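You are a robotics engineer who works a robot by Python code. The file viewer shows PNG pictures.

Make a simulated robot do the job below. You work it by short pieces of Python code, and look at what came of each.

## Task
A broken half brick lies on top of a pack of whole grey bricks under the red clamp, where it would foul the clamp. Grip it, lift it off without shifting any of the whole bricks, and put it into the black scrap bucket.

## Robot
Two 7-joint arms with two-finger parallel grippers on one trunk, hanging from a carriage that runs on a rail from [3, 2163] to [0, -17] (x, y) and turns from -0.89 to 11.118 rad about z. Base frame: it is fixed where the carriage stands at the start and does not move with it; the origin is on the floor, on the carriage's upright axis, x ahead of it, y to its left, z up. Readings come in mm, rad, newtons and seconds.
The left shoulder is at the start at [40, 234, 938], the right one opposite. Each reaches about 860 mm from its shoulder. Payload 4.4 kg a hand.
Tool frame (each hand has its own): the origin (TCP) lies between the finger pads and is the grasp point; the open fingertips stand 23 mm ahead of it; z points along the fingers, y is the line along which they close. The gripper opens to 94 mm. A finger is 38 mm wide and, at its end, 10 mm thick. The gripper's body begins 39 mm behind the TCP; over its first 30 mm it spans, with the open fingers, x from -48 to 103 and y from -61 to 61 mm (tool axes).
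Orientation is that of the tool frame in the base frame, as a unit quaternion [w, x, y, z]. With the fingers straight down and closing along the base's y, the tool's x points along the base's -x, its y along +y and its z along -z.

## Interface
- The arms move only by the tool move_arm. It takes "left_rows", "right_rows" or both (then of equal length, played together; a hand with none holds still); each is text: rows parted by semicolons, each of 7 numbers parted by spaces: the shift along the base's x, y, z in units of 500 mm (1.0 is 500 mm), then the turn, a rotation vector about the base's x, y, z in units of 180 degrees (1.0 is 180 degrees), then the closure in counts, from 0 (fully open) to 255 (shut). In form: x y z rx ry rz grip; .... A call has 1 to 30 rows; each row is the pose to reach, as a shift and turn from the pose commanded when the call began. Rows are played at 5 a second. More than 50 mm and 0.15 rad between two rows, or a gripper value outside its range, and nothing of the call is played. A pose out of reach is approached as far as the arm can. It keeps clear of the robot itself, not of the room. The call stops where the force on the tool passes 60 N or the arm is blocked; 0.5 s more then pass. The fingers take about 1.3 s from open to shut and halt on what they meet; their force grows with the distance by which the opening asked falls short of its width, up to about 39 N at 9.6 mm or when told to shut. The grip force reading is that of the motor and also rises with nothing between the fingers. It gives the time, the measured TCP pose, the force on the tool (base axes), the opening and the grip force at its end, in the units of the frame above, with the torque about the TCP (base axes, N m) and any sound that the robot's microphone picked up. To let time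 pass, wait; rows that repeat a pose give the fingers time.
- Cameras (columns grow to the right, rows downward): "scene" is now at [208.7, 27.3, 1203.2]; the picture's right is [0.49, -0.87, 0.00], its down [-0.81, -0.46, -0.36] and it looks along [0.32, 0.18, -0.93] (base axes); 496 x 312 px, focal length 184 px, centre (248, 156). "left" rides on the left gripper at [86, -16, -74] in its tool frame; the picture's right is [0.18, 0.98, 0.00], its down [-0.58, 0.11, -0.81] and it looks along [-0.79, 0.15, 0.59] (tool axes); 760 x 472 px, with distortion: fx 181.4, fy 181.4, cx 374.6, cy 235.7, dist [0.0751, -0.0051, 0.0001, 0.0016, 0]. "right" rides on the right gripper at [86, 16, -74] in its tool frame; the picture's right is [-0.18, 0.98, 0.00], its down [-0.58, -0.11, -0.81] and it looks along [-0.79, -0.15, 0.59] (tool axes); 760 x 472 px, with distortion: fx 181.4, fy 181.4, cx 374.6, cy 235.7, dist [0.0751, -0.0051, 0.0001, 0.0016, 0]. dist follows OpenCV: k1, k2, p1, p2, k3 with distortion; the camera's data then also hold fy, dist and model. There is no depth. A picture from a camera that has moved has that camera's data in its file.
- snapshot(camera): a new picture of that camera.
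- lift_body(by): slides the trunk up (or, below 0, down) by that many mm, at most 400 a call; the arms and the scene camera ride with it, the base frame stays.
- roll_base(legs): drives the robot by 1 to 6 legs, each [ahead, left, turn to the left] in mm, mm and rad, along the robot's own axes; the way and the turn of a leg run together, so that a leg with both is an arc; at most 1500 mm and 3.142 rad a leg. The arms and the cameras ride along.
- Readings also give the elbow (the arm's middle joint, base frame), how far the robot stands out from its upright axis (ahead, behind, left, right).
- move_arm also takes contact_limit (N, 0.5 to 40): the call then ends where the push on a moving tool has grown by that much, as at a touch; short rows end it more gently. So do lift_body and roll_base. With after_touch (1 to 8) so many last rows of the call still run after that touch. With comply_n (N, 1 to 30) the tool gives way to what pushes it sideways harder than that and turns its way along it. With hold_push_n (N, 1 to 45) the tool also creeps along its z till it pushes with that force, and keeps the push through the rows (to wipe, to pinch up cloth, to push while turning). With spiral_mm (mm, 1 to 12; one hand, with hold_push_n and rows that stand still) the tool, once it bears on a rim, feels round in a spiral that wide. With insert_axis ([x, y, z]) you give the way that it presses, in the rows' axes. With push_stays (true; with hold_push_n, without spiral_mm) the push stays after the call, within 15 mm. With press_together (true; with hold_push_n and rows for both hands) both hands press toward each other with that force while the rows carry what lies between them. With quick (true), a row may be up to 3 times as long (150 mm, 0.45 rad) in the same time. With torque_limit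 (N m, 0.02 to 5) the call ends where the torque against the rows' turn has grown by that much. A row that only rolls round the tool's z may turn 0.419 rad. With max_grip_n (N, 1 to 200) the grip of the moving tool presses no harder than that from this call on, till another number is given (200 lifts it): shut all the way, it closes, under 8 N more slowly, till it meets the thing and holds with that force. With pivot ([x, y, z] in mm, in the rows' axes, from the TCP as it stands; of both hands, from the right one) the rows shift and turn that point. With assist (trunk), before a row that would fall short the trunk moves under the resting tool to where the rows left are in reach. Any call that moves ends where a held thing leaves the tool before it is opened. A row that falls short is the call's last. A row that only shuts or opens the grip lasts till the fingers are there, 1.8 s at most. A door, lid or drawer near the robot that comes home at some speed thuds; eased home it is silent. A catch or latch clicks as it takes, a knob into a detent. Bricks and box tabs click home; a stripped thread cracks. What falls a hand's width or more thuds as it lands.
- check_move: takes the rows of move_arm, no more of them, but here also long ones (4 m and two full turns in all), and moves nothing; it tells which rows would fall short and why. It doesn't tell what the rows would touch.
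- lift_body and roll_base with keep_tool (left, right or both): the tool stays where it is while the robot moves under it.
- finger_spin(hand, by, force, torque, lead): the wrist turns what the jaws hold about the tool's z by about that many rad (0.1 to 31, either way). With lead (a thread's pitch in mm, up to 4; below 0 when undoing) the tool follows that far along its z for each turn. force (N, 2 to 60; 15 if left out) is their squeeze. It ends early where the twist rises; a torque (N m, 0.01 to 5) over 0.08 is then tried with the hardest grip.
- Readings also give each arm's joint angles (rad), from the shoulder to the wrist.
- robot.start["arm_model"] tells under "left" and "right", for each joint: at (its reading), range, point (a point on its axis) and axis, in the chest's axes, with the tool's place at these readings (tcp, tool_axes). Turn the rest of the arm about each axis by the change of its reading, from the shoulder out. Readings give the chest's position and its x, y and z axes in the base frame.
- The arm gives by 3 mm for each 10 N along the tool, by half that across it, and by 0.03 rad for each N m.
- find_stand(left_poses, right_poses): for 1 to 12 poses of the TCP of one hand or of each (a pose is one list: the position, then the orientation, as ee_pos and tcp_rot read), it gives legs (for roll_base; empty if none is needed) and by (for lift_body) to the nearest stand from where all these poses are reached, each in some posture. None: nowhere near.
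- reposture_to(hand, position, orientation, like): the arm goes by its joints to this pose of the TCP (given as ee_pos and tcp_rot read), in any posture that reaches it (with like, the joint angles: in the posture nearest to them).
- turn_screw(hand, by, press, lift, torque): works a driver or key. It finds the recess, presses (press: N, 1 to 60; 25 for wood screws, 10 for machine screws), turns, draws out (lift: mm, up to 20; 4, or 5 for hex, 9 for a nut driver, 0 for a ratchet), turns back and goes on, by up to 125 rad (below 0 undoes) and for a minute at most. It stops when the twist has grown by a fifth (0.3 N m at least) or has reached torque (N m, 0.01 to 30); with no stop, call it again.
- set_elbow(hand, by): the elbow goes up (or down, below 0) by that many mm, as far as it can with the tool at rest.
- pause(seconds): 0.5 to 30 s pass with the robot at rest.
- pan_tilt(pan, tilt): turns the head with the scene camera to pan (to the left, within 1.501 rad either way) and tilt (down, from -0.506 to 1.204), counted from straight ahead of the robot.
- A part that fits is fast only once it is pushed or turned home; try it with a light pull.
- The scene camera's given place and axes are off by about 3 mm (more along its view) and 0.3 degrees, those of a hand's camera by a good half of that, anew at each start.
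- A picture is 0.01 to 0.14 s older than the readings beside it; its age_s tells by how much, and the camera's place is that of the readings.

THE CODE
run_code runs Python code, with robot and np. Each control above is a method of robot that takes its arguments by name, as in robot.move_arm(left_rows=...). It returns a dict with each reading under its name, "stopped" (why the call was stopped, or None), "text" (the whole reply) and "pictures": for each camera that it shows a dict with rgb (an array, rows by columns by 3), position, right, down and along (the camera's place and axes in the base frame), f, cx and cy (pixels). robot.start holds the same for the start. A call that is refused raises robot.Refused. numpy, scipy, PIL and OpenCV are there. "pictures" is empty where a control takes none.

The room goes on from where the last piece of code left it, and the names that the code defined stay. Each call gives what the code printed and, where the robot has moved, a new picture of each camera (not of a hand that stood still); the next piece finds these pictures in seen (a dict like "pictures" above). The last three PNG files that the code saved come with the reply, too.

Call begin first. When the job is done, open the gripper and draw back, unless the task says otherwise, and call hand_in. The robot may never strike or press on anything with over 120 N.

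Request:
begin()

```text
The code runs in /workdir/runs/start0.
t: 0.0
left_ee_pos: [424.2, 394.3, 628.9]
left_tcp_rot: [0.0, 0.0, 1.0, 0.0]
left_wrist_force: [0.2, -0.4, 0.0]
left_ft_torque: [-0.01, -0.01, -0.01]
left_grip_width: 94.0
left_grasp_force: 0.1
left_joint angles: [0.302, 0.953, -0.346, 1.967, 1.028, -1.803, 0.534]
left_elbow: [135.0, 534.4, 731.5]
right_ee_pos: [387.2, -407.7, 581.2]
right_tcp_rot: [-0.001, 0.0, 1.0, 0.0]
right_wrist_force: [-0.1, 0.5, 0.4]
right_ft_torque: [0.0, 0.01, 0.01]
right_grip_width: 94.0
right_grasp_force: 0.0
right_joint angles: [0.159, 1.079, -0.41, 1.995, 1.038, -1.58, 0.564]
right_elbow: [100.6, -559.3, 756.1]
trunk travel left (down, up): [-75.0, 695.0]
robot x, y, heading: [1.6, 0.8, -0.004]
stands out: [478.0, 94.0, 618.0, 642.0]
chest position: [0.5, 0.1, 937.2]
chest axes: [[1.0, 0.0, 0.0], [0.0, 1.0, 0.0], [0.0, 0.0, 1.0]]
head pan, tilt: [0.51, 1.201]
at 0 s; pictures: scene, right, left
```

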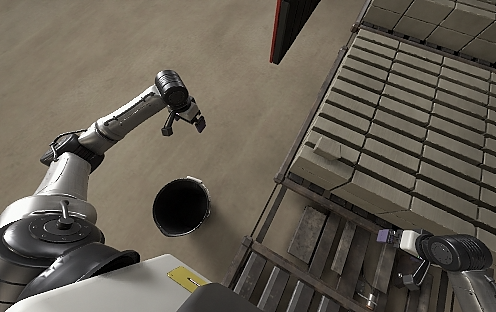

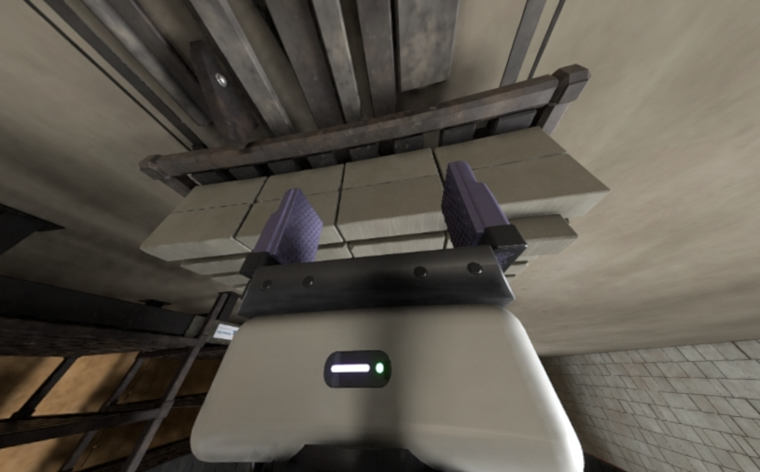

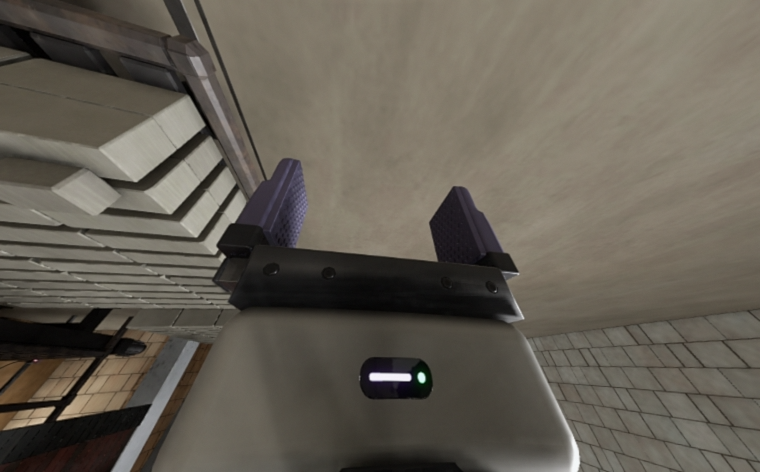

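```python
from PIL import Image
import cv2
print(robot.start.keys())
for k,v in robot.start['pictures'].items():
    print(k,{a:(b if a!='rgb' else b.shape) for a,b in v.items()})
print(robot.start['arm_model'])
def up(p,name,s=3,box=None):
    im=Image.fromarray(p['rgb'])
    if box: im=im.crop(box)
    im=im.resize((int(im.width*s),int(im.height*s)),Image.BICUBIC); im.save(name)
P0=robot.start['pictures']
up(P0['scene'],'a.png',3)
up(P0['scene'],'b.png',8,(270,100,400,210))
up(P0['left'],'c.png',4,(0,80,260,330))
```

```text
dict_keys(['stopped', 'text', 't', 'left_ee_pos', 'left_tcp_rot', 'left_wrist_force', 'left_ft_torque', 'left_grip_width', 'left_grasp_force', 'left_joint angles', 'left_elbow', 'right_ee_pos', 'right_tcp_rot', 'right_wrist_force', 'right_ft_torque', 'right_grip_width', 'right_grasp_force', 'right_joint angles', 'right_elbow', 'trunk travel left (down, up)', 'robot x, y, heading', 'stands out', 'chest position', 'chest axes', 'head pan, tilt', 'pictures', 'arm_model'])
scene {'position': array([ 208.7,   27.3, 1203.2]), 'right': array([ 0.4885, -0.8725,  0.    ]), 'down': array([-0.8132, -0.4553, -0.3624]), 'along': array([ 0.3162,  0.177 , -0.932 ]), 'f': 184.5, 'cx': 248.0, 'cy': 156.0, 'age_s': 0.027, 'rgb': (312, 496, 3)}
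right {'position': array([ 302.5, -391.1,  657.6]), 'right': array([ 1.841e-01,  9.829e-01, -7.000e-04]), 'down': array([ 0.5818, -0.1084,  0.8061]), 'along': array([ 0.7923, -0.1488, -0.5918]), 'f': 181.4, 'cx': 374.6, 'cy': 235.7, 'fy': 181.4, 'dist': array([ 0.0751, -0.0051,  0.0001,  0.0016,  0.    ]), 'model': 'radial', 'age_s': 0.035, 'rgb': (472, 760, 3)}
left {'position': array([338.8, 378.5, 703.1]), 'right': array([-1.828e-01,  9.832e-01, -3.000e-04]), 'down': array([0.5824, 0.1086, 0.8055]), 'along': array([ 0.792 ,  0.1471, -0.5925]), 'f': 181.4, 'cx': 374.6, 'cy': 235.7, 'fy': 181.4, 'dist': array([ 0.0751, -0.0051,  0.0001,  0.0016,  0.    ]), 'model': 'radial', 'age_s': 0.043, 'rgb': (472, 760, 3)}
{'left': {'at': [0.30247, 0.95312, -0.34488, 1.96786, 1.02748, -1.8031, 0.53407], 'range': [[-1.15192, 2.96706], [-0.40143, 2.56563], [-2.56563, 2.56563], [0.03491, 2.51327], [-2.86234, 2.86234], [-2.00713, 2.00713], [-3.00197, 3.00197]], 'point': [[40.0, 161.4, 0.0], [40.0, 234.4, 0.0], [59.4, 325.9, -62.1], [135.3, 533.5, -206.5], [239.3, 503.0, -198.3], [424.7, 393.3, -147.5], [424.7, 393.3, -202.5]], 'axis': [[0.0, -1.0, 0.0], [0.9546, 0.0, 0.2978], [-0.1725, -0.8152, 0.5529], [-0.0942, -0.5451, -0.8331], [-0.8376, 0.4957, -0.2297], [-0.5094, -0.8606, 0.0001], [0.0005, -0.0002, 1.0]], 'slides': [False, False, False, False, False, False, False], 'tcp': [424.6, 393.3, -309.5], 'tool_axes': [[-1.0, 0.0004, 0.0005], [0.0004, 1.0, 0.0002], [-0.0005, 0.0002, -1.0]]}, 'right': {'at': [0.15935, 1.07896, -0.40998, 1.99526, 1.03812, -1.57935, 0.56409], 'range': [[-1.15192, 2.96706], [-0.40143, 2.56563], [-2.56563, 2.56563], [0.03491, 2.51327], [-2.86234, 2.86234], [-2.00713, 2.00713], [-3.00197, 3.00197]], 'point': [[40.0, -161.4, 0.0], [40.0, -234.3, 0.0], [48.4, -333.4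, -52.4], [98.1, -558.6, -180.9], [200.7, -525.6, -195.9], [387.7, -407.3, -194.0], [387.7, -407.3, -249.0]], 'axis': [[0.0, -1.0, 0.0], [-0.9873, 0.0, -0.1588], [0.075, -0.8815, -0.4662], [0.2652, -0.4331, 0.8615], [0.8451, 0.5345, 0.0086], [0.5346, -0.8451, 0.0], [0.0, 0.0, -1.0]], 'slides': [False, False, False, False, False, False, False], 'tcp': [387.7, -407.3, -356.0], 'tool_axes': [[-1.0, 0.0002, 0.0], [0.0002, 1.0, 0.0], [0.0, 0.0, -1.0]]}}
at 0 s; pictures: a.png, b.png, c.png
```

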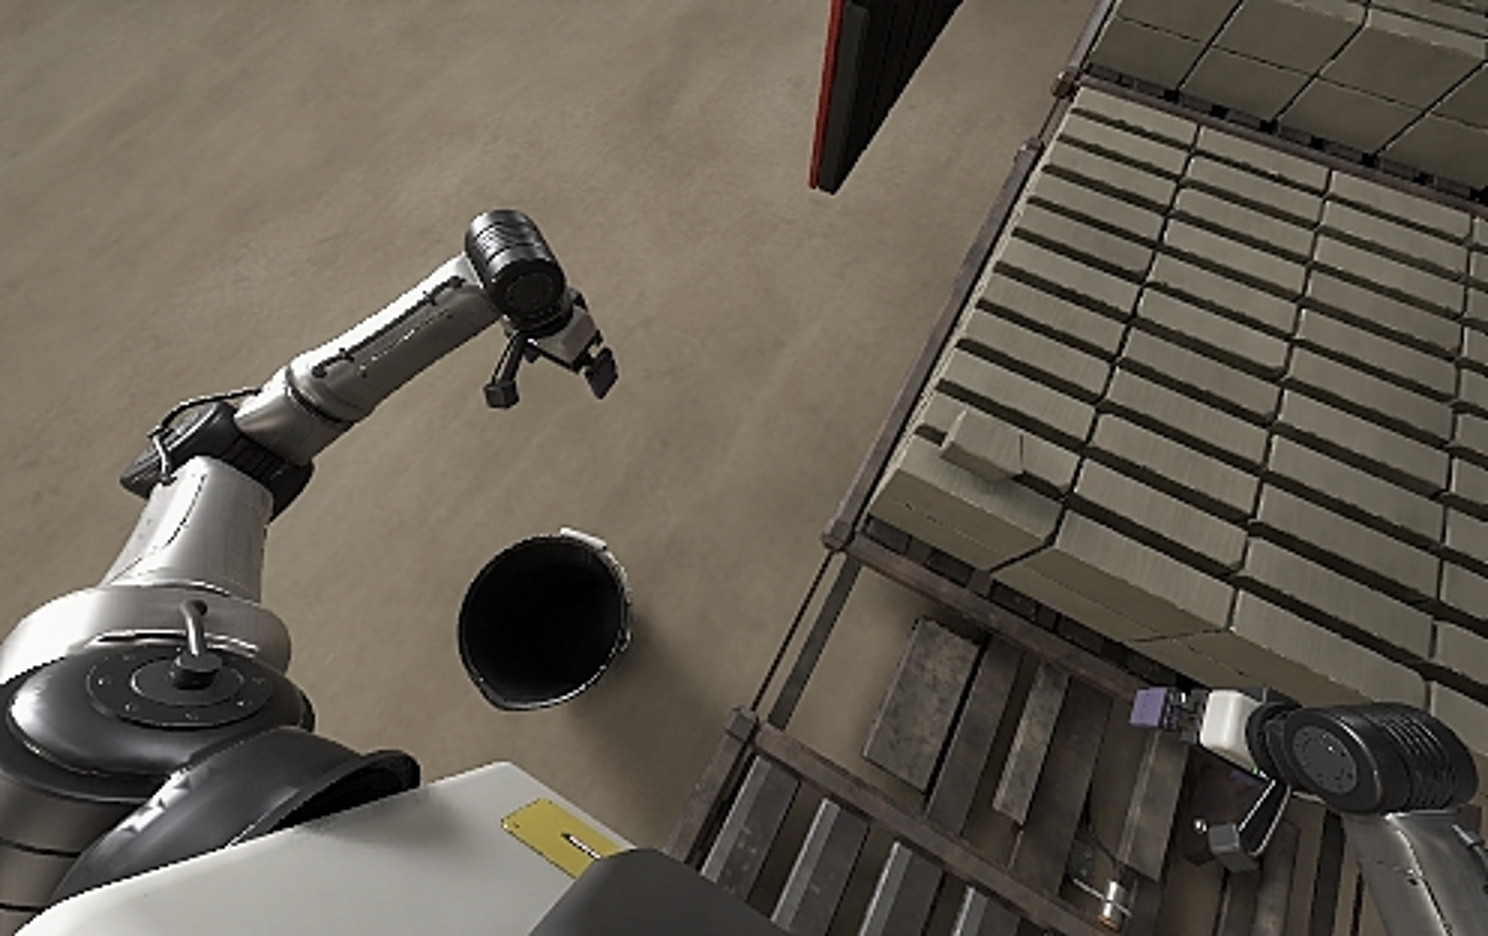

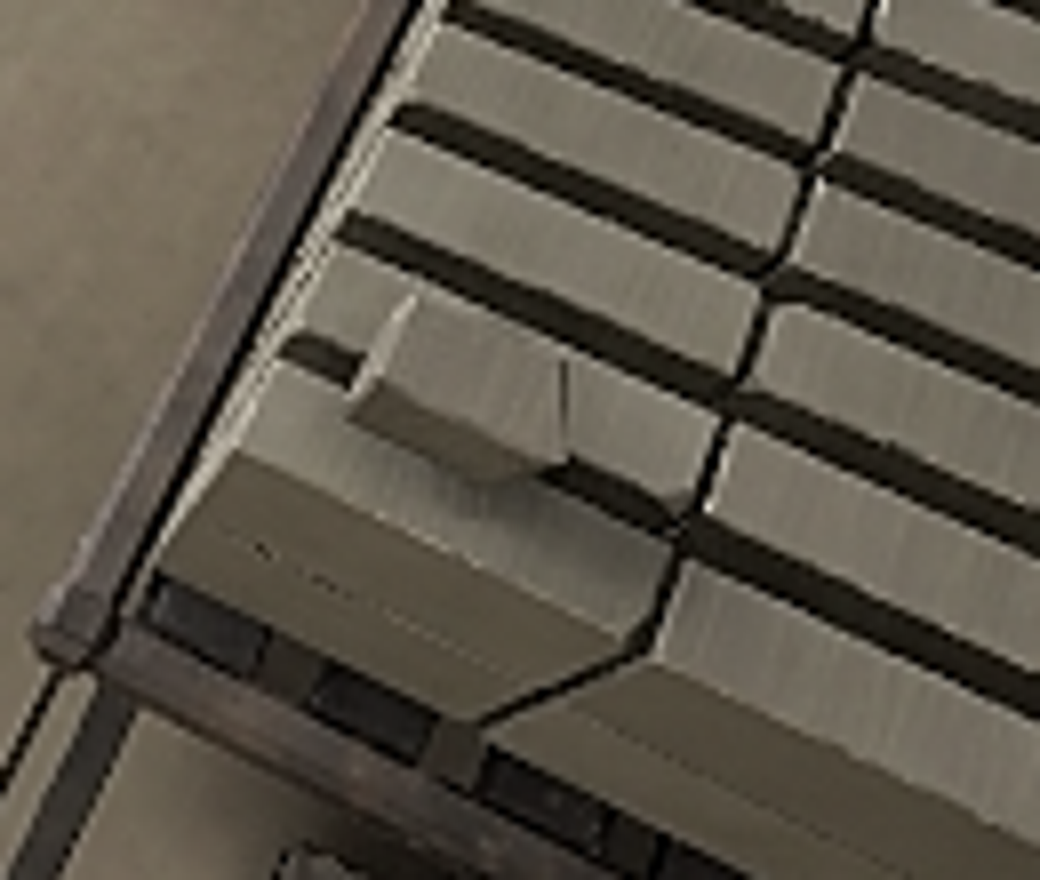

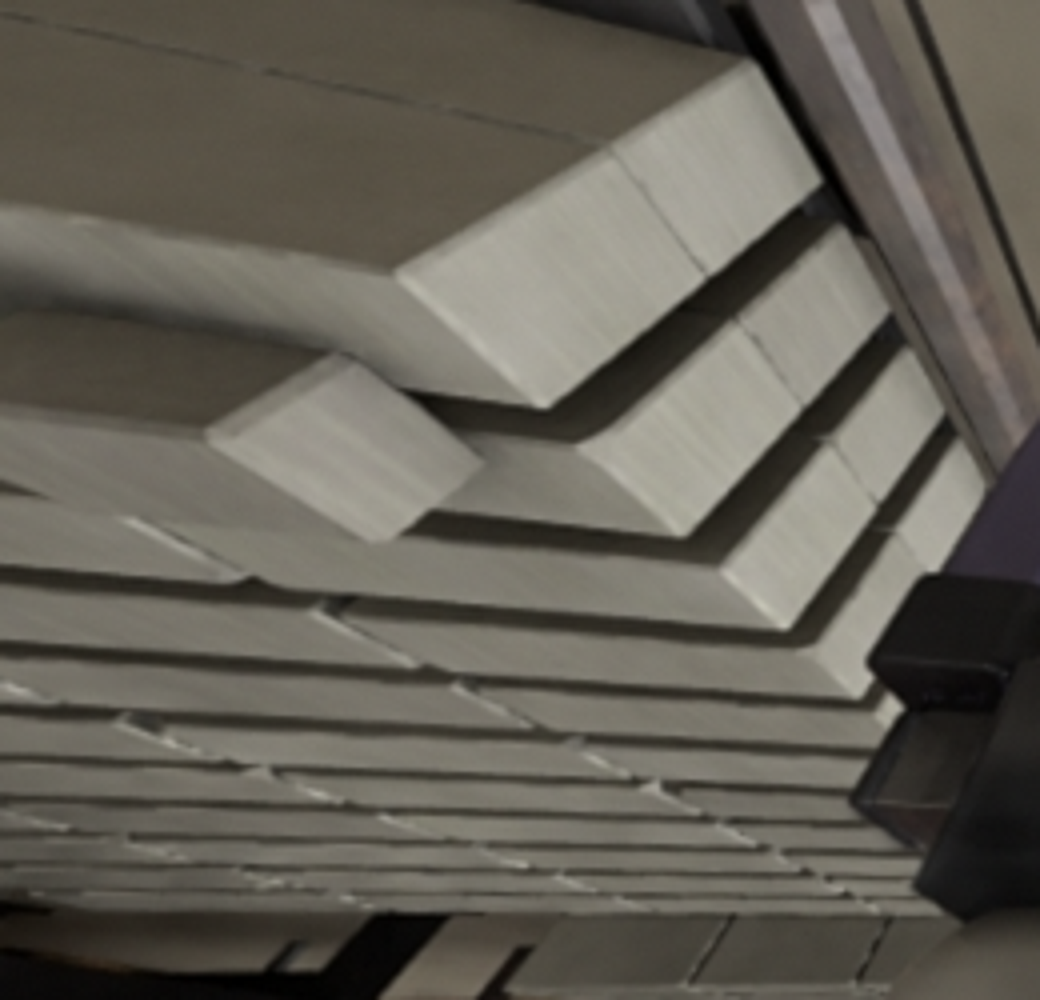

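```python
def ray(p,u,v):
    if 'dist' in p and p.get('dist') is not None:
        K=np.array([[p['f'],0,p['cx']],[0,p['fy'],p['cy']],[0,0,1]])
        x,y=cv2.undistortPointsIter(np.array([[[u,v]]],float),K,np.array(p['dist'],float),None,None,(3,100,1e-9))[0,0]
    else:
        x,y=(u-p['cx'])/p['f'],(v-p['cy'])/p['f']
    d=np.array(p['along'])+x*np.array(p['right'])+y*np.array(p['down'])
    return np.array(p['position'],float),d/np.linalg.norm(d)
def tri(*obs):
    A=np.zeros((3,3));b=np.zeros(3);R=[ray(*o) for o in obs]
    for o,d in R:
        M=np.eye(3)-np.outer(d,d);A+=M;b+=M@o
    X=np.linalg.solve(A,b)
    return X.round(1),[round(float(np.linalg.norm(np.cross(X-o,d))),1) for o,d in R]
def onz(p,u,v,z):
    o,d=ray(p,u,v);return (o+d*(z-o[2])/d[2]).round(1)
def proj(p,X):
    X=np.atleast_2d(np.array(X,float))-p['position']
    z=X@p['along'];x=X@p['right']/z;y=X@p['down']/z
    if p.get('dist') is not None:
        k1,k2,p1,p2,k3=p['dist'];r2=x*x+y*y;f=1+k1*r2+k2*r2**2+k3*r2**3
        x,y=x*f+2*p1*x*y+p2*(r2+2*x*x),y*f+p1*(r2+2*y*y)+2*p2*x*y
    return np.c_[x*p['f']+p['cx'],y*p.get('fy',p['f'])+p['cy']]
S=P0['scene'];L=P0['left'];R=P0['right']
def s(u,v): return (S,270+u/8-.5,100+v/8-.5)
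def l(u,v): return (L,u/4-.5,80+v/4-.5)
print('pack corner top',tri(s(232,452),l(398,272)))
print('pack corner bottom',tri(s(155,567),l(750,58)))
print('half top near-left',tri(s(372,378),l(208,436)))
print('half top far-left',tri(s(417,295),l(375,543)))
print('half bottom near-left',tri(s(345,418),l(340,354)))
pics=[]
for i,(pa,ti) in enumerate([(0,0.6),(0,0.0),(-0.7,0.5)]):
    r=robot.pan_tilt(pan=pa,tilt=ti)
    p=robot.snapshot(camera='scene')['pictures']['scene'];pics.append(p);up(p,f'p{i}.png',2.5)
```

```text
pack corner top (array([599. , -26.5, 393.4]), [0.6, 0.6])
pack corner bottom (array([601.3, -29.7, 151.1]), [2.8, 2.8])
half top near-left (array([645.3, -73.1, 454.9]), [2.9, 2.9])
half top far-left (array([707.3, -76.3, 454. ]), [2.3, 2.3])
half bottom near-left (array([646.2, -76.1, 399.4]), [2.6, 2.6])
at 4 s; pictures: scene, p0.png, p1.png, p2.png
```

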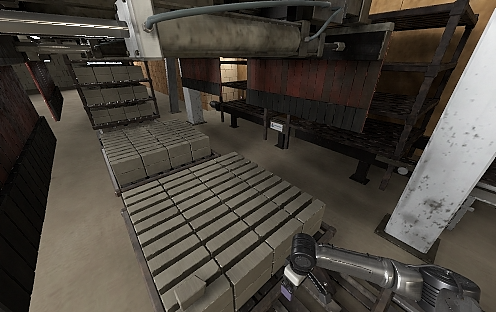

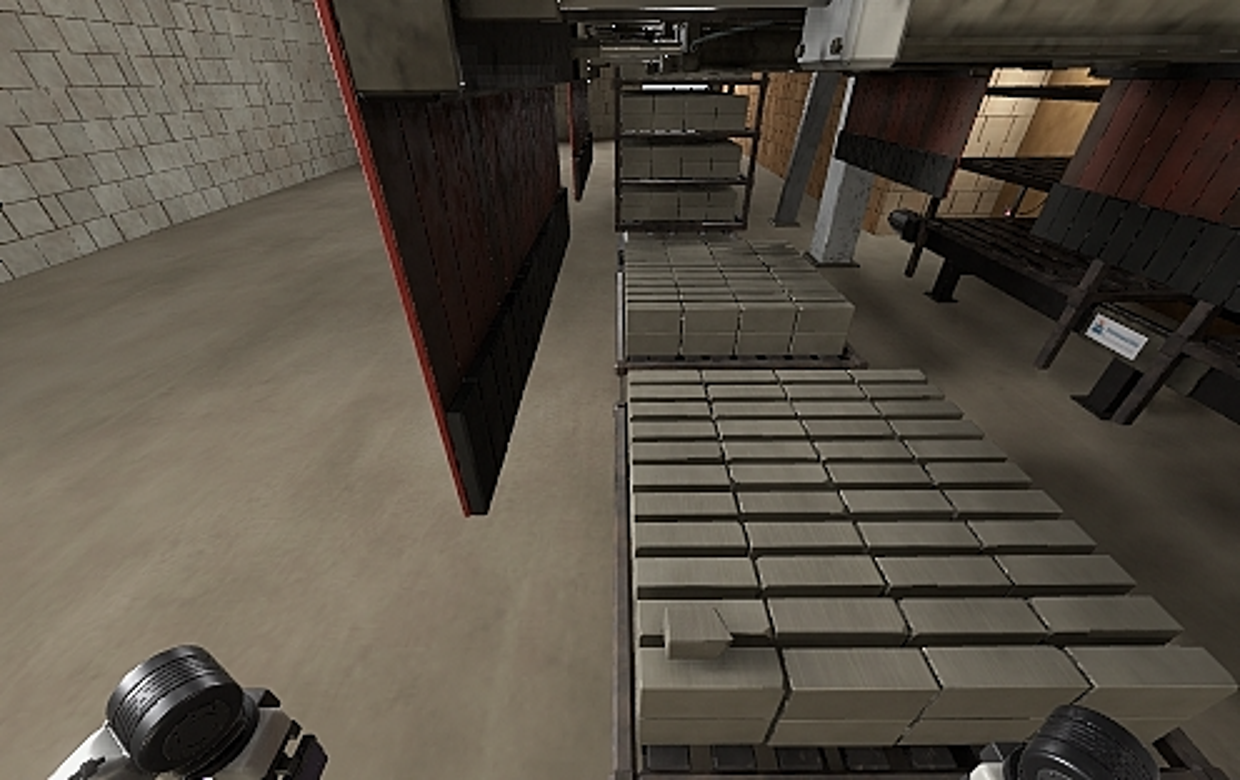

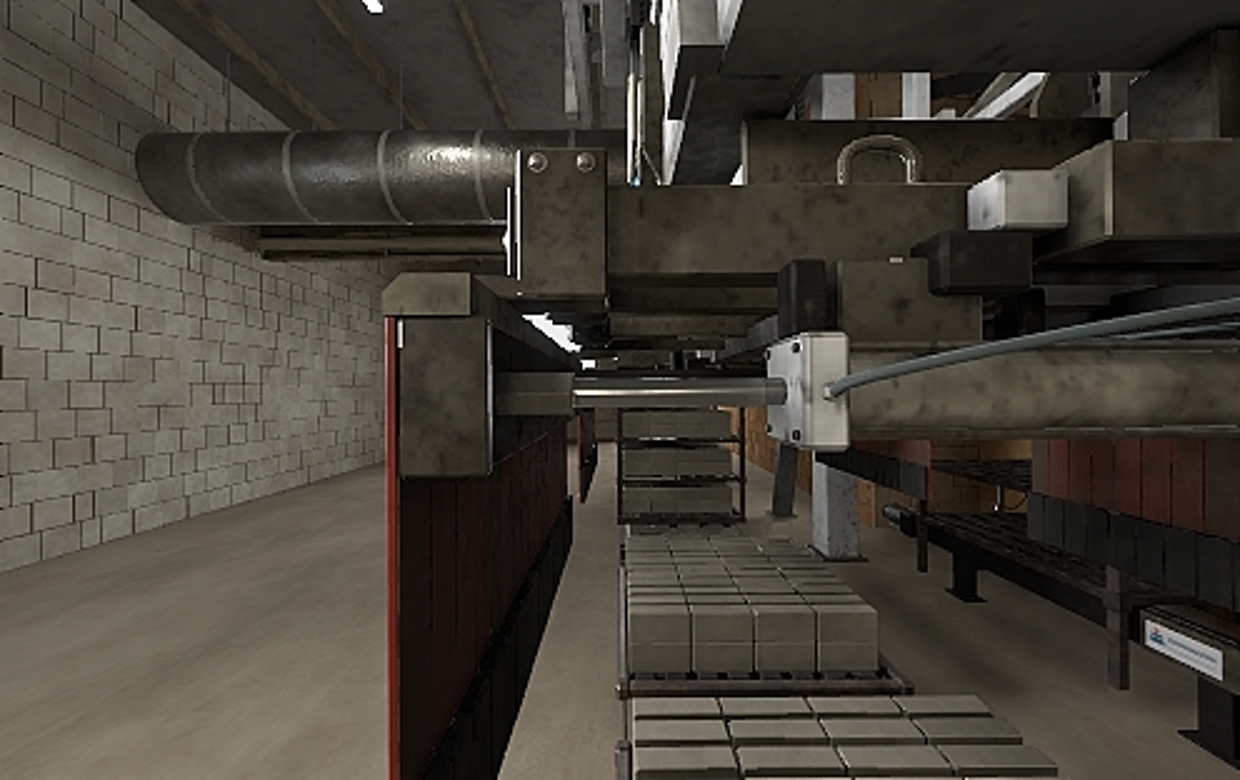

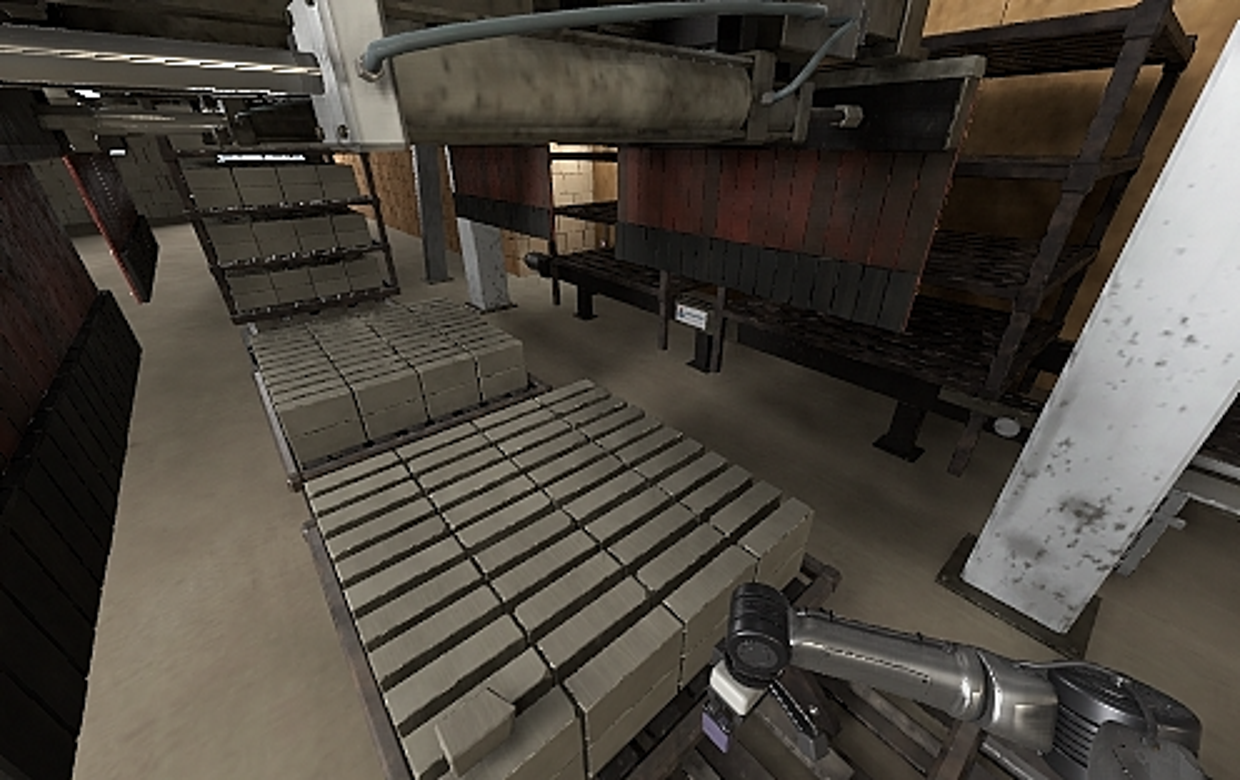

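```python
for p in pics: print(p['position'],p['along'])
print('plate bottom near corner',tri((S,811/3-.5,187/3-.5),(pics[0],467/2.5-.5,517/2.5-.5)))
print('plate beam near bottom corner',tri((pics[0],358/2.5-.5,95/2.5-.5),(pics[1],402/2.5-.5,477/2.5-.5)))
print('cyl block',tri((pics[0],897/2.5-.5,70/2.5-.5),(pics[1],847/2.5-.5,449/2.5-.5),(pics[2],408/2.5-.5,150/2.5-.5)))
for z in (250,300):
    print(z,[onz(S,u/3-.5,v/3-.5,z) for u,v in [(459,630),(545,535),(630,605),(540,708)]])
from scipy.spatial.transform import Rotation as Rot
def q_of(Rm):
    x,y,z,w=Rot.from_matrix(Rm).as_quat();return [float(w),float(x),float(y),float(z)]
def R_of(q): return Rot.from_quat([q[1],q[2],q[3],q[0]]).as_matrix()
D=np.diag([-1.,1,-1])
def Rdown(yaw): return Rot.from_rotvec([0,0,yaw]).as_matrix()@D
for yaw in (-np.pi/2,np.pi/2):
    ps=[[676,-125,z]+q_of(Rdown(yaw)) for z in (428,560)]
    print('L',yaw,robot.find_stand(left_poses=ps)['text'])
    print('R',yaw,robot.find_stand(right_poses=ps)['text'])
pics2=[]
for i,(pa,ti) in enumerate([(-1.5,0.8),(1.5,0.8),(1.2,1.2)]):
    r=robot.pan_tilt(pan=pa,tilt=ti)
    p=robot.snapshot(camera='scene')['pictures']['scene'];pics2.append(p);up(p,f'p{i}.png',2.5)
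```

```text
[2.4830e+02 1.0000e-01 1.2477e+03] [ 8.246e-01  7.000e-04 -5.657e-01]
[2.4990e+02 1.0000e-01 1.3031e+03] [1.0e+00 7.0e-04 1.5e-03]
[ 229.6  -58.6 1257. ] [ 0.672  -0.5661 -0.4774]
plate bottom near corner (array([606.4, 180.3, 826. ]), [1.4, 1.4])
plate beam near bottom corner (array([ 608.6,  172.2, 1236.8]), [1.2, 1.2])
cyl block (array([ 651.3, -195.8, 1251.5]), [1.6, 2.0, 1.8])
250 [array([ 50.2, 483.7, 250. ]), array([250.8, 456.7, 250. ]), array([222.9, 258.5, 250. ]), array([ 19.9, 294.3, 250. ])]
300 [array([ 58.5, 459.8, 300. ]), array([248.6, 434.2, 300. ]), array([222.1, 246.4, 300. ]), array([ 29.8, 280.3, 300. ])]
L -1.5707963267948966 legs: [[0.0, 0.0, -1.571]]
by: 0.0
R -1.5707963267948966 legs: [[0.0, 0.0, 1.047]]
by: 0.0
L 1.5707963267948966 legs: [[0.0, 0.0, -1.571]]
by: 0.0
R 1.5707963267948966 legs: [[0.0, 0.0, 1.047]]
by: 0.0
at 10 s; pictures: scene, p0.png, p1.png, p2.png
```

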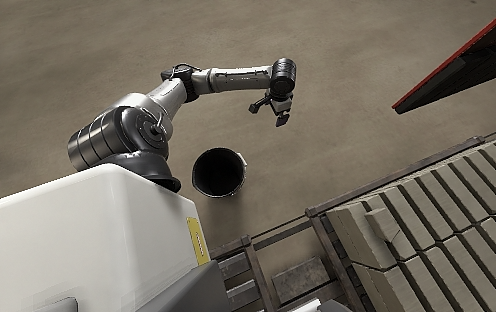

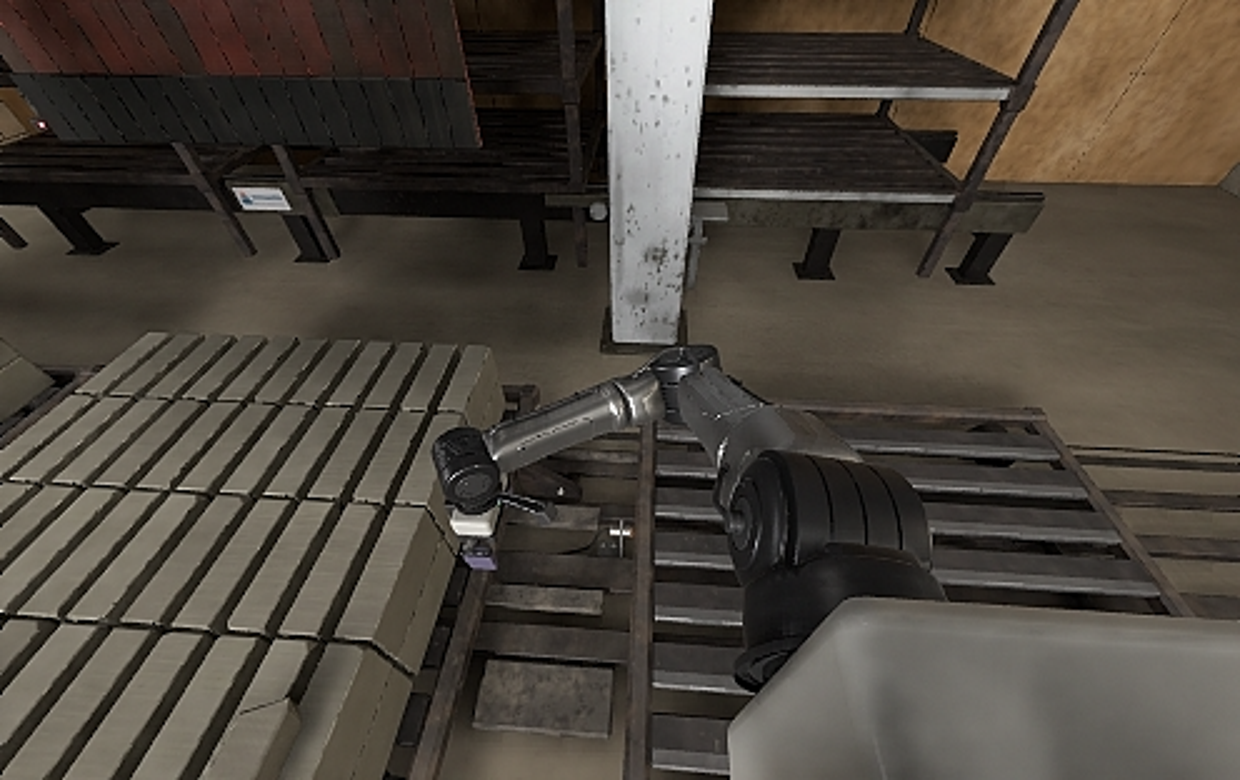

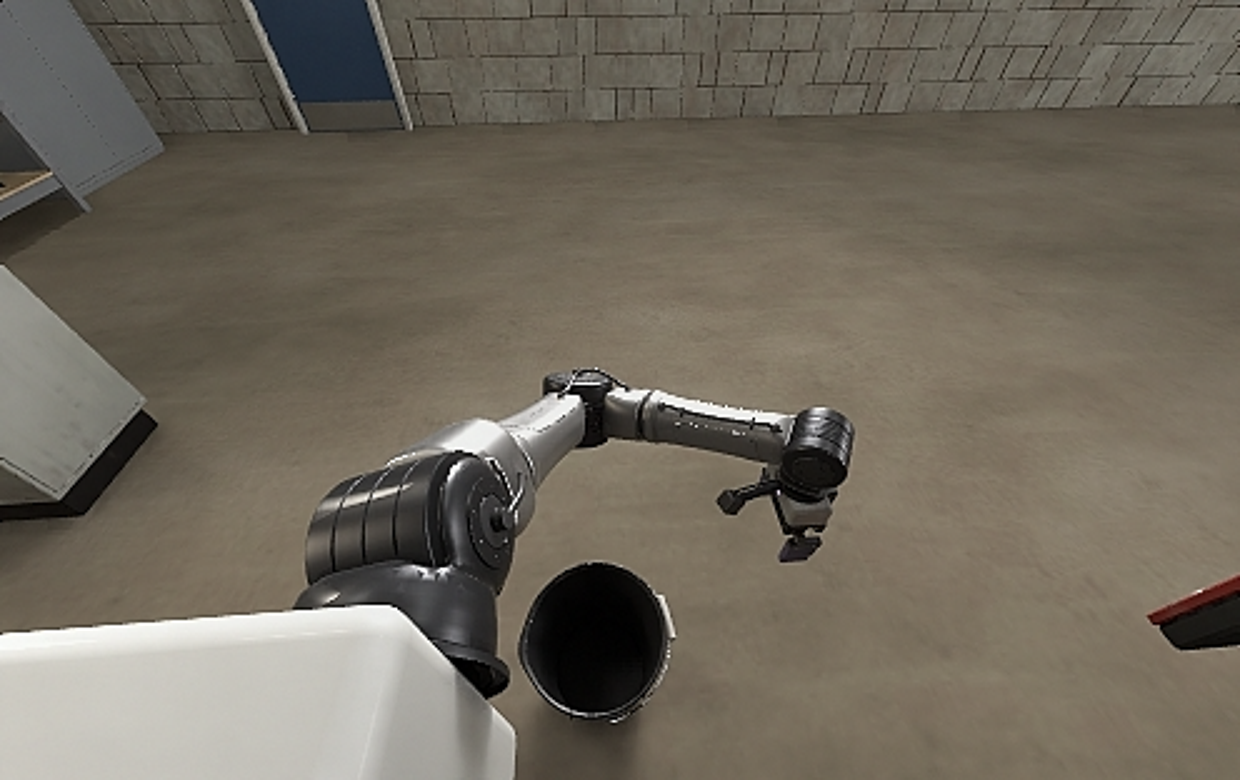

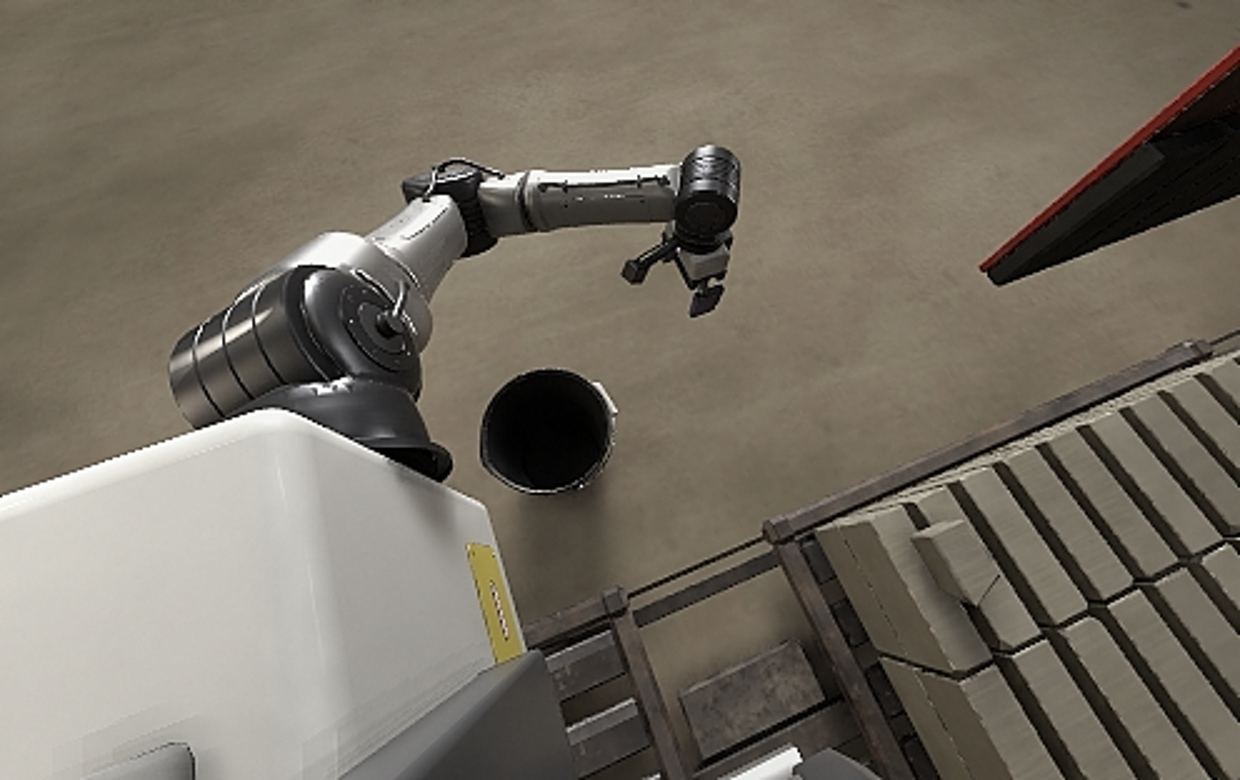

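```python
r=robot.roll_base(legs=[[0,0,0.7]])
print(r['text'])
r=robot.pan_tilt(pan=-0.7,tilt=1.1)
```

```text
t: 12.5
left_ee_pos: [67.7, 575.6, 629.0]
left_tcp_rot: [0.0, -0.347, 0.938, 0.0]
left_wrist_force: [1.0, 0.3, 0.2]
left_ft_torque: [-0.01, 0.05, 0.02]
left_grip_width: 94.0
left_grasp_force: 0.1
left_joint angles: [0.302, 0.953, -0.344, 1.969, 1.028, -1.803, 0.534]
left_elbow: [-241.2, 493.4, 730.5]
right_ee_pos: [559.7, -57.8, 581.7]
right_tcp_rot: [0.0, -0.346, 0.938, -0.001]
right_wrist_force: [0.1, -0.3, -0.1]
right_ft_torque: [-0.01, -0.01, 0.0]
right_grip_width: 94.0
right_grasp_force: 0.1
right_joint angles: [0.159, 1.079, -0.41, 1.995, 1.038, -1.58, 0.564]
right_elbow: [437.5, -361.6, 758.8]
trunk travel left (down, up): [-75.0, 695.0]
robot x, y, heading: [-3.4, 0.4, 0.711]
stands out: [477.0, 94.0, 617.0, 642.0]
chest position: [0.8, -0.2, 937.2]
chest axes: [[0.7598, 0.6502, 0.0], [-0.6502, 0.7598, -0.0003], [-0.0002, 0.0002, 1.0]]
head pan, tilt: [1.201, 1.201]
at 15 s; pictures: scene, right, left
```

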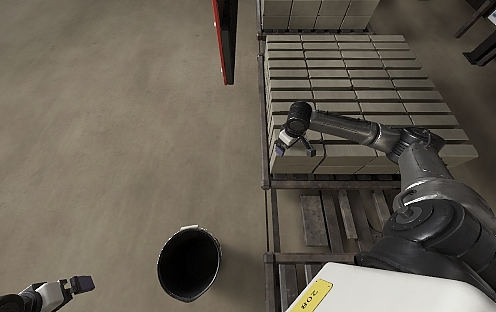

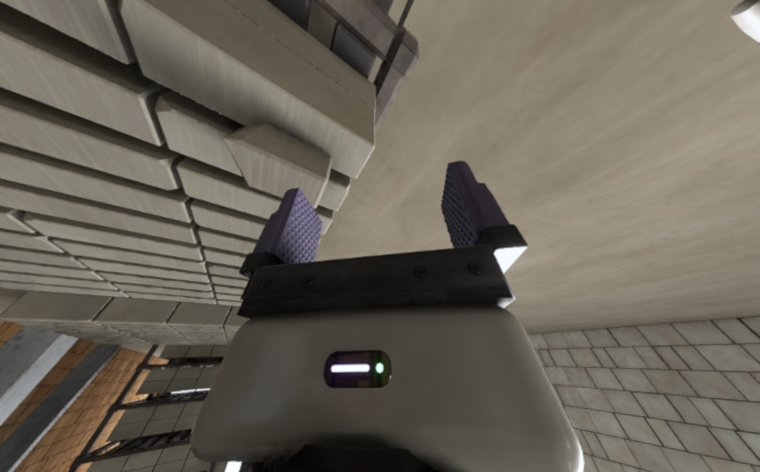

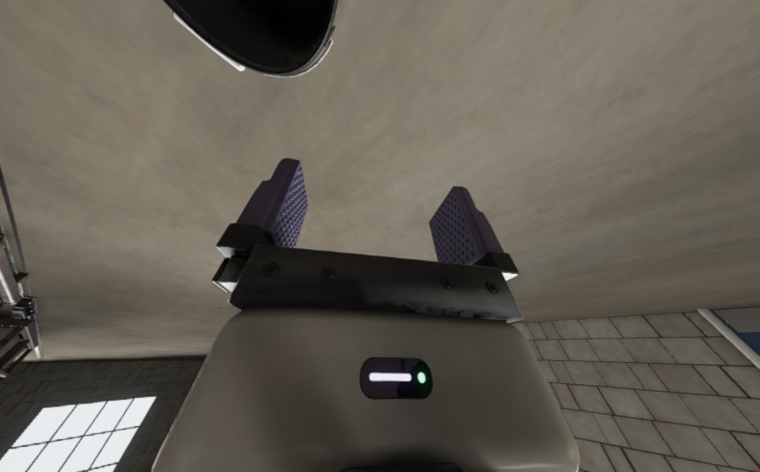

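```python
V1=dict(seen)
st={'r':r}
def cur(h='right'):
    r=st['r'];return np.array(r[h+'_ee_pos'],float),R_of(r[h+'_tcp_rot'])
def mkrows(pos,Rm,grip,h='right',step=25,astep=0.1,hold=0):
    p,Rc=cur(h)
    d=np.array(pos,float)-p
    rv=Rot.from_matrix(Rm@Rc.T).as_rotvec() if Rm is not None else np.zeros(3)
    n=int(max(1,np.ceil(np.linalg.norm(d)/step),np.ceil(np.linalg.norm(rv)/astep)))
    rows=[' '.join(f'{x:.5f}' for x in [*(d*i/n/500),*(rv*i/n/np.pi)])+f' {grip}' for i in list(range(1,n+1))+[n]*hold]
    return ';'.join(rows)
def show(r,h='right'):
    print('stopped:',r['stopped'],'|',{k:np.round(r[k],3).tolist() for k in r if k.startswith(h)},r.get('chest position'))
    for ln in r['text'].split('\n'):
        if not ln.startswith(('left_','right_','t:','trunk travel','robot x','stands out','chest','head pan')): print('  >',ln)
def go(pos,Rm,grip,h='right',step=25,astep=0.1,hold=0,**kw):
    r=robot.move_arm(**{h+'_rows':mkrows(pos,Rm,grip,h,step,astep,hold)},**kw);st['r']=r;show(r,h);return r
G=Rdown(np.pi/2)
print(robot.check_move(right_rows=mkrows([676,-125,550],G,0))['text'])
r=go([676,-125,550],G,0)
V2=r['pictures']
up(V1['right'],'a.png',5,(180,80,400,260))
up(V2['right'],'b.png',5,(260,80,480,270))
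```

```text
every row is in reach
stopped: None | {'right_ee_pos': [675.1, -125.0, 551.4], 'right_tcp_rot': [0.0, 0.708, -0.706, -0.002], 'right_wrist_force': [-0.1, -0.2, -0.5], 'right_ft_torque': [-0.02, -0.03, -0.03], 'right_grip_width': 94.0, 'right_grasp_force': 0.1, 'right_joint angles': [0.286, 1.143, -0.504, 1.559, 1.161, -1.391, -0.672], 'right_elbow': [457.0, -358.4, 782.5], "right joints allow a turn about the tool's z of": [5.236, -2.269]} [0.7, -0.0, 937.2]
  > right joints allow a turn about the tool's z of: [5.236, -2.269]
Traceback (most recent call last):
  File "code5", line 24, in <module>
    up(V2['right'],'b.png',5,(260,80,480,270))
       ~~^^^^^^^^^
KeyError: 'right'
at 17 s; pictures: scene, right, a.png
```

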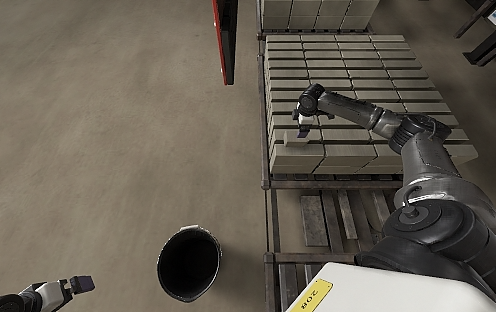

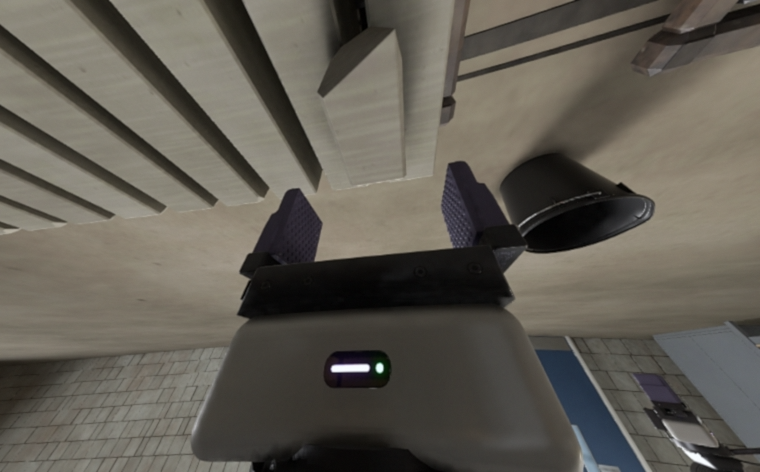

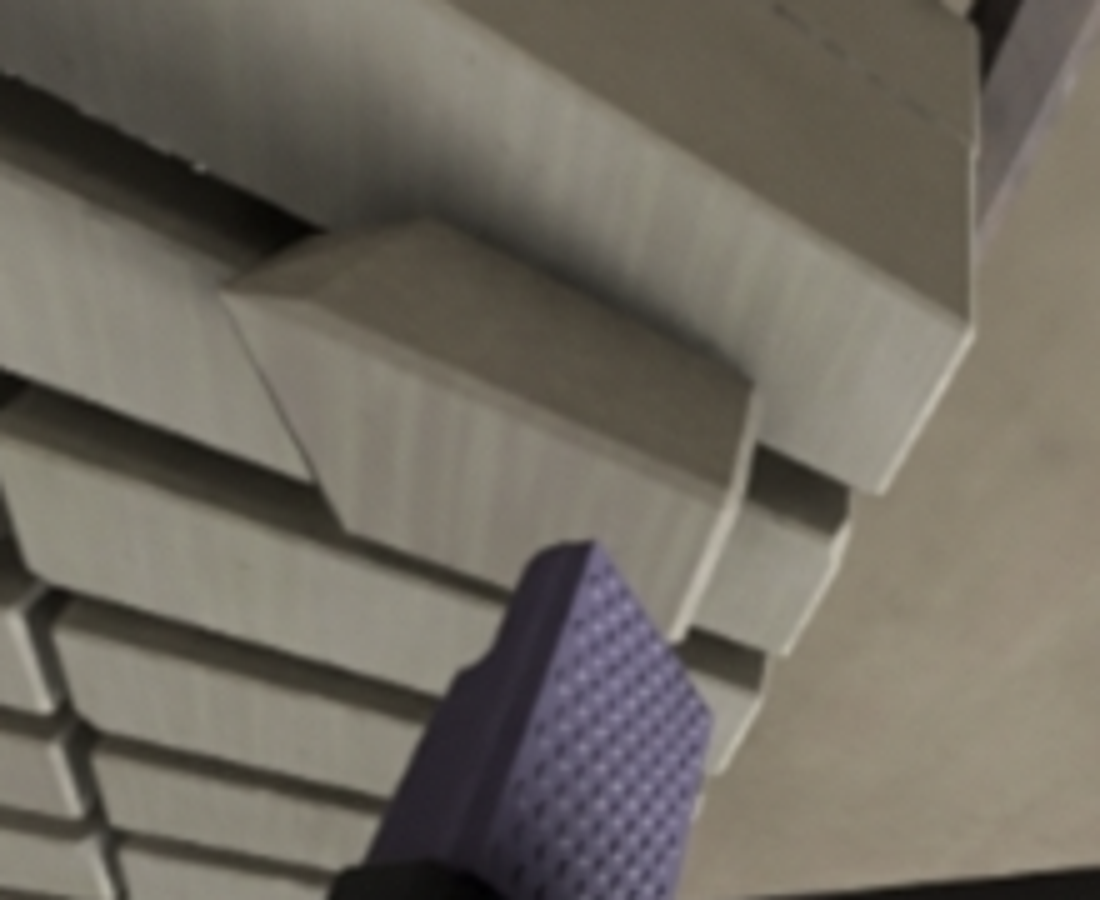

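```python
V2=dict(seen)
up(V2['right'],'b.png',5,(270,10,480,210))
up(V2['right'],'c.png',5,(480,130,680,270))
```

```text
at 17 s; pictures: b.png, c.png
```

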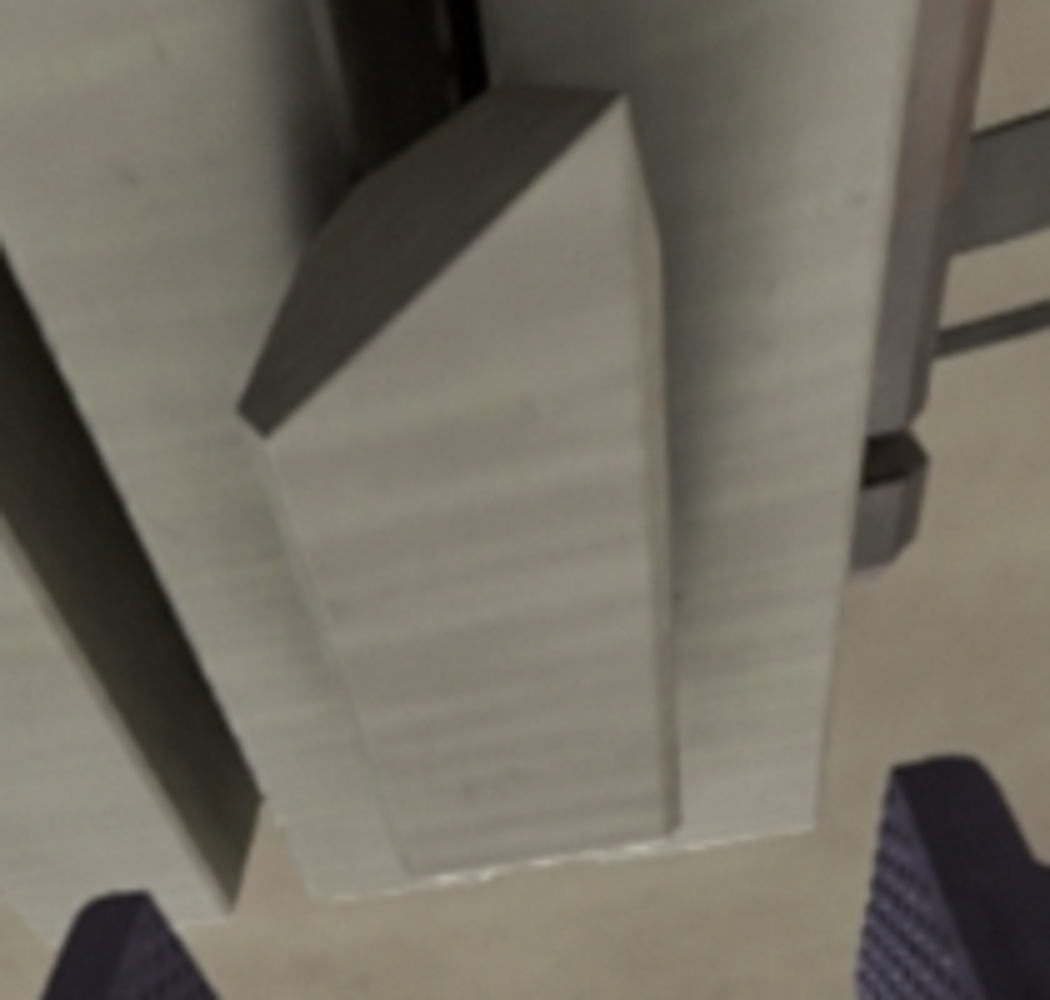

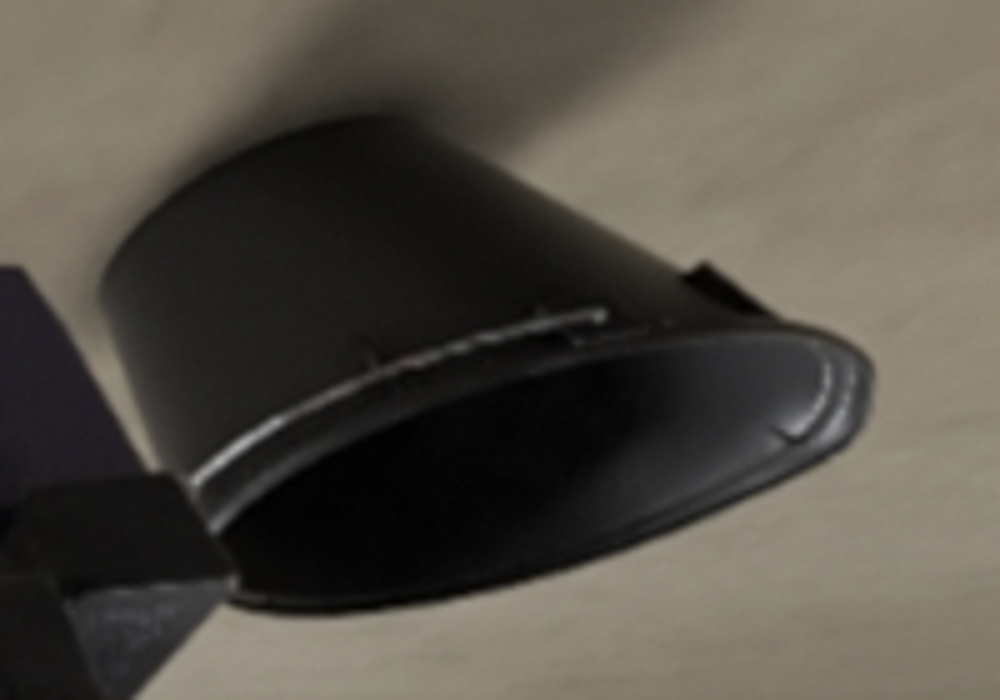

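```python
def a1(u,v): return (V1['right'],180+u/5-.5,80+v/5-.5)
def a2(u,v): return (V2['right'],270+u/5-.5,10+v/5-.5)
print('tip',tri(a1(222,291),a2(622,95)))
print('far broken corner',tri(a1(347,530),a2(267,437)))
print('near-left top',tri(a1(722,510),a2(668,833),l(215,440)))
print('far-left top',tri(a2(410,873),l(375,543)))
print('pack corner',tri(a1(972,330),a2(813,829),l(398,272)))
print('pack corner 2',tri(a1(882,493),l(545,408)))
for z in (452,):
    print([onz(*a2(*x),z) for x in [(622,95),(267,437),(240,410),(410,873),(668,833),(680,828),(660,240),(637,225)]])
print('near bottom edge',onz(*a1(432,218),395),onz(*a1(752,382),395))
# bucket rim
obs=[(S,u/3-.5,v/3-.5) for u,v in [(459,630),(480,565),(545,535),(600,555),(627,605),(600,675),(540,708),(478,690)]]
obs+=[(V2['right'],480+u/5-.5,130+v/5-.5) for u,v in [(330,614),(450,601),(600,560),(750,500),(870,400),(800,325),(700,325),(500,365),(300,455)]]
obs+=[(V1['left'],u,v) for u,v in [(165,0),(200,35),(240,63),(280,73),(315,55),(333,22),(338,0)]]
from scipy.optimize import least_squares
def res(x): return [np.hypot(*(np.array(ray(*o)[0]+ray(*o)[1]*(x[2]-ray(*o)[0][2])/ray(*o)[1][2])[:2]-x[:2]))-x[3] for o in obs]
f=least_squares(res,[135,360,270,130],loss='soft_l1',f_scale=3);print(f.x,np.round(f.fun))
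print('bucket base',[onz(V2['right'],480+u/5-.5,130+v/5-.5,0) for u,v in [(102,280),(150,210),(250,145),(370,116)]])
```

```text
tip (array([ 653.4, -188.7,  451.2]), [0.1, 0.1])
far broken corner (array([ 710.5, -165.8,  452.4]), [0.0, 0.0])
near-left top (array([652.1, -82.1, 450. ]), [1.6, 0.4, 1.9])
far-left top (array([711.4, -83. , 450.1]), [1.2, 1.2])
pack corner (array([604.7, -31.5, 389.6]), [0.8, 2.4, 2.8])
pack corner 2 (array([668.1, -31.5, 390.5]), [0.5, 0.5])
[array([ 653.4, -188.9,  452. ]), array([ 710.6, -165.7,  452. ]), array([ 713.2, -169.4,  452. ]), array([712. , -83.5, 452. ]), array([652.4, -83.2, 452. ]), array([649.7, -84. , 452. ]), array([ 649.4, -175.9,  452. ]), array([ 652.4, -177.8,  452. ])]
near bottom edge [ 650.1 -166.8  395. ] [650.  -82.8 395. ]
[132.96176255 370.78300821 255.52228502 139.83941499] [-2. 11.  4. -3.  0. -5. -3.  1. -2.  2.  1.  4. -1. -0.  2.  6.  1. -1.
 -0. -0. -2. -2. -0. -0.]
bucket base [array([240.8, 380.4,   0. ]), array([230.7, 316.2,   0. ]), array([185.8, 273.2,   0. ]), array([119.6, 267.2,   0. ])]
at 17 s; pictures: none, as the robot has not moved
```

```python
r=go([681.5,-129,488],G,0,step=15,hold=1)
p=robot.snapshot(camera='right')['pictures']['right'];V3=p
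im=cv2.resize(p['rgb'][0:300,220:560],None,fx=3.5,fy=3.5,interpolation=cv2.INTER_CUBIC)
for u,v in proj(p,[[653.4,-188.7,451.2],[710.5,-165.8,452.4],[712,-83.5,452],[652.4,-83.2,452]]):
    cv2.circle(im,(int((u-220+.5)*3.5),int((v+.5)*3.5)),5,(255,0,0),1)
Image.fromarray(im).save('a.png')
```

```text
stopped: None | {'right_ee_pos': [681.4, -128.8, 487.8], 'right_tcp_rot': [0.0, -0.707, 0.707, -0.004], 'right_wrist_force': [-0.5, -0.2, -0.1], 'right_ft_torque': [-0.02, 0.01, -0.02], 'right_grip_width': 94.0, 'right_grasp_force': 0.1, 'right_joint angles': [0.288, 1.042, -0.55, 1.401, 1.084, -1.299, -0.742], 'right_elbow': [450.1, -335.7, 751.0], "right joints allow a turn about the tool's z of": [5.236, -2.269]} [0.6, 0.1, 937.2]
  > right joints allow a turn about the tool's z of: [5.236, -2.269]
at 18 s; pictures: scene, right, a.png
```

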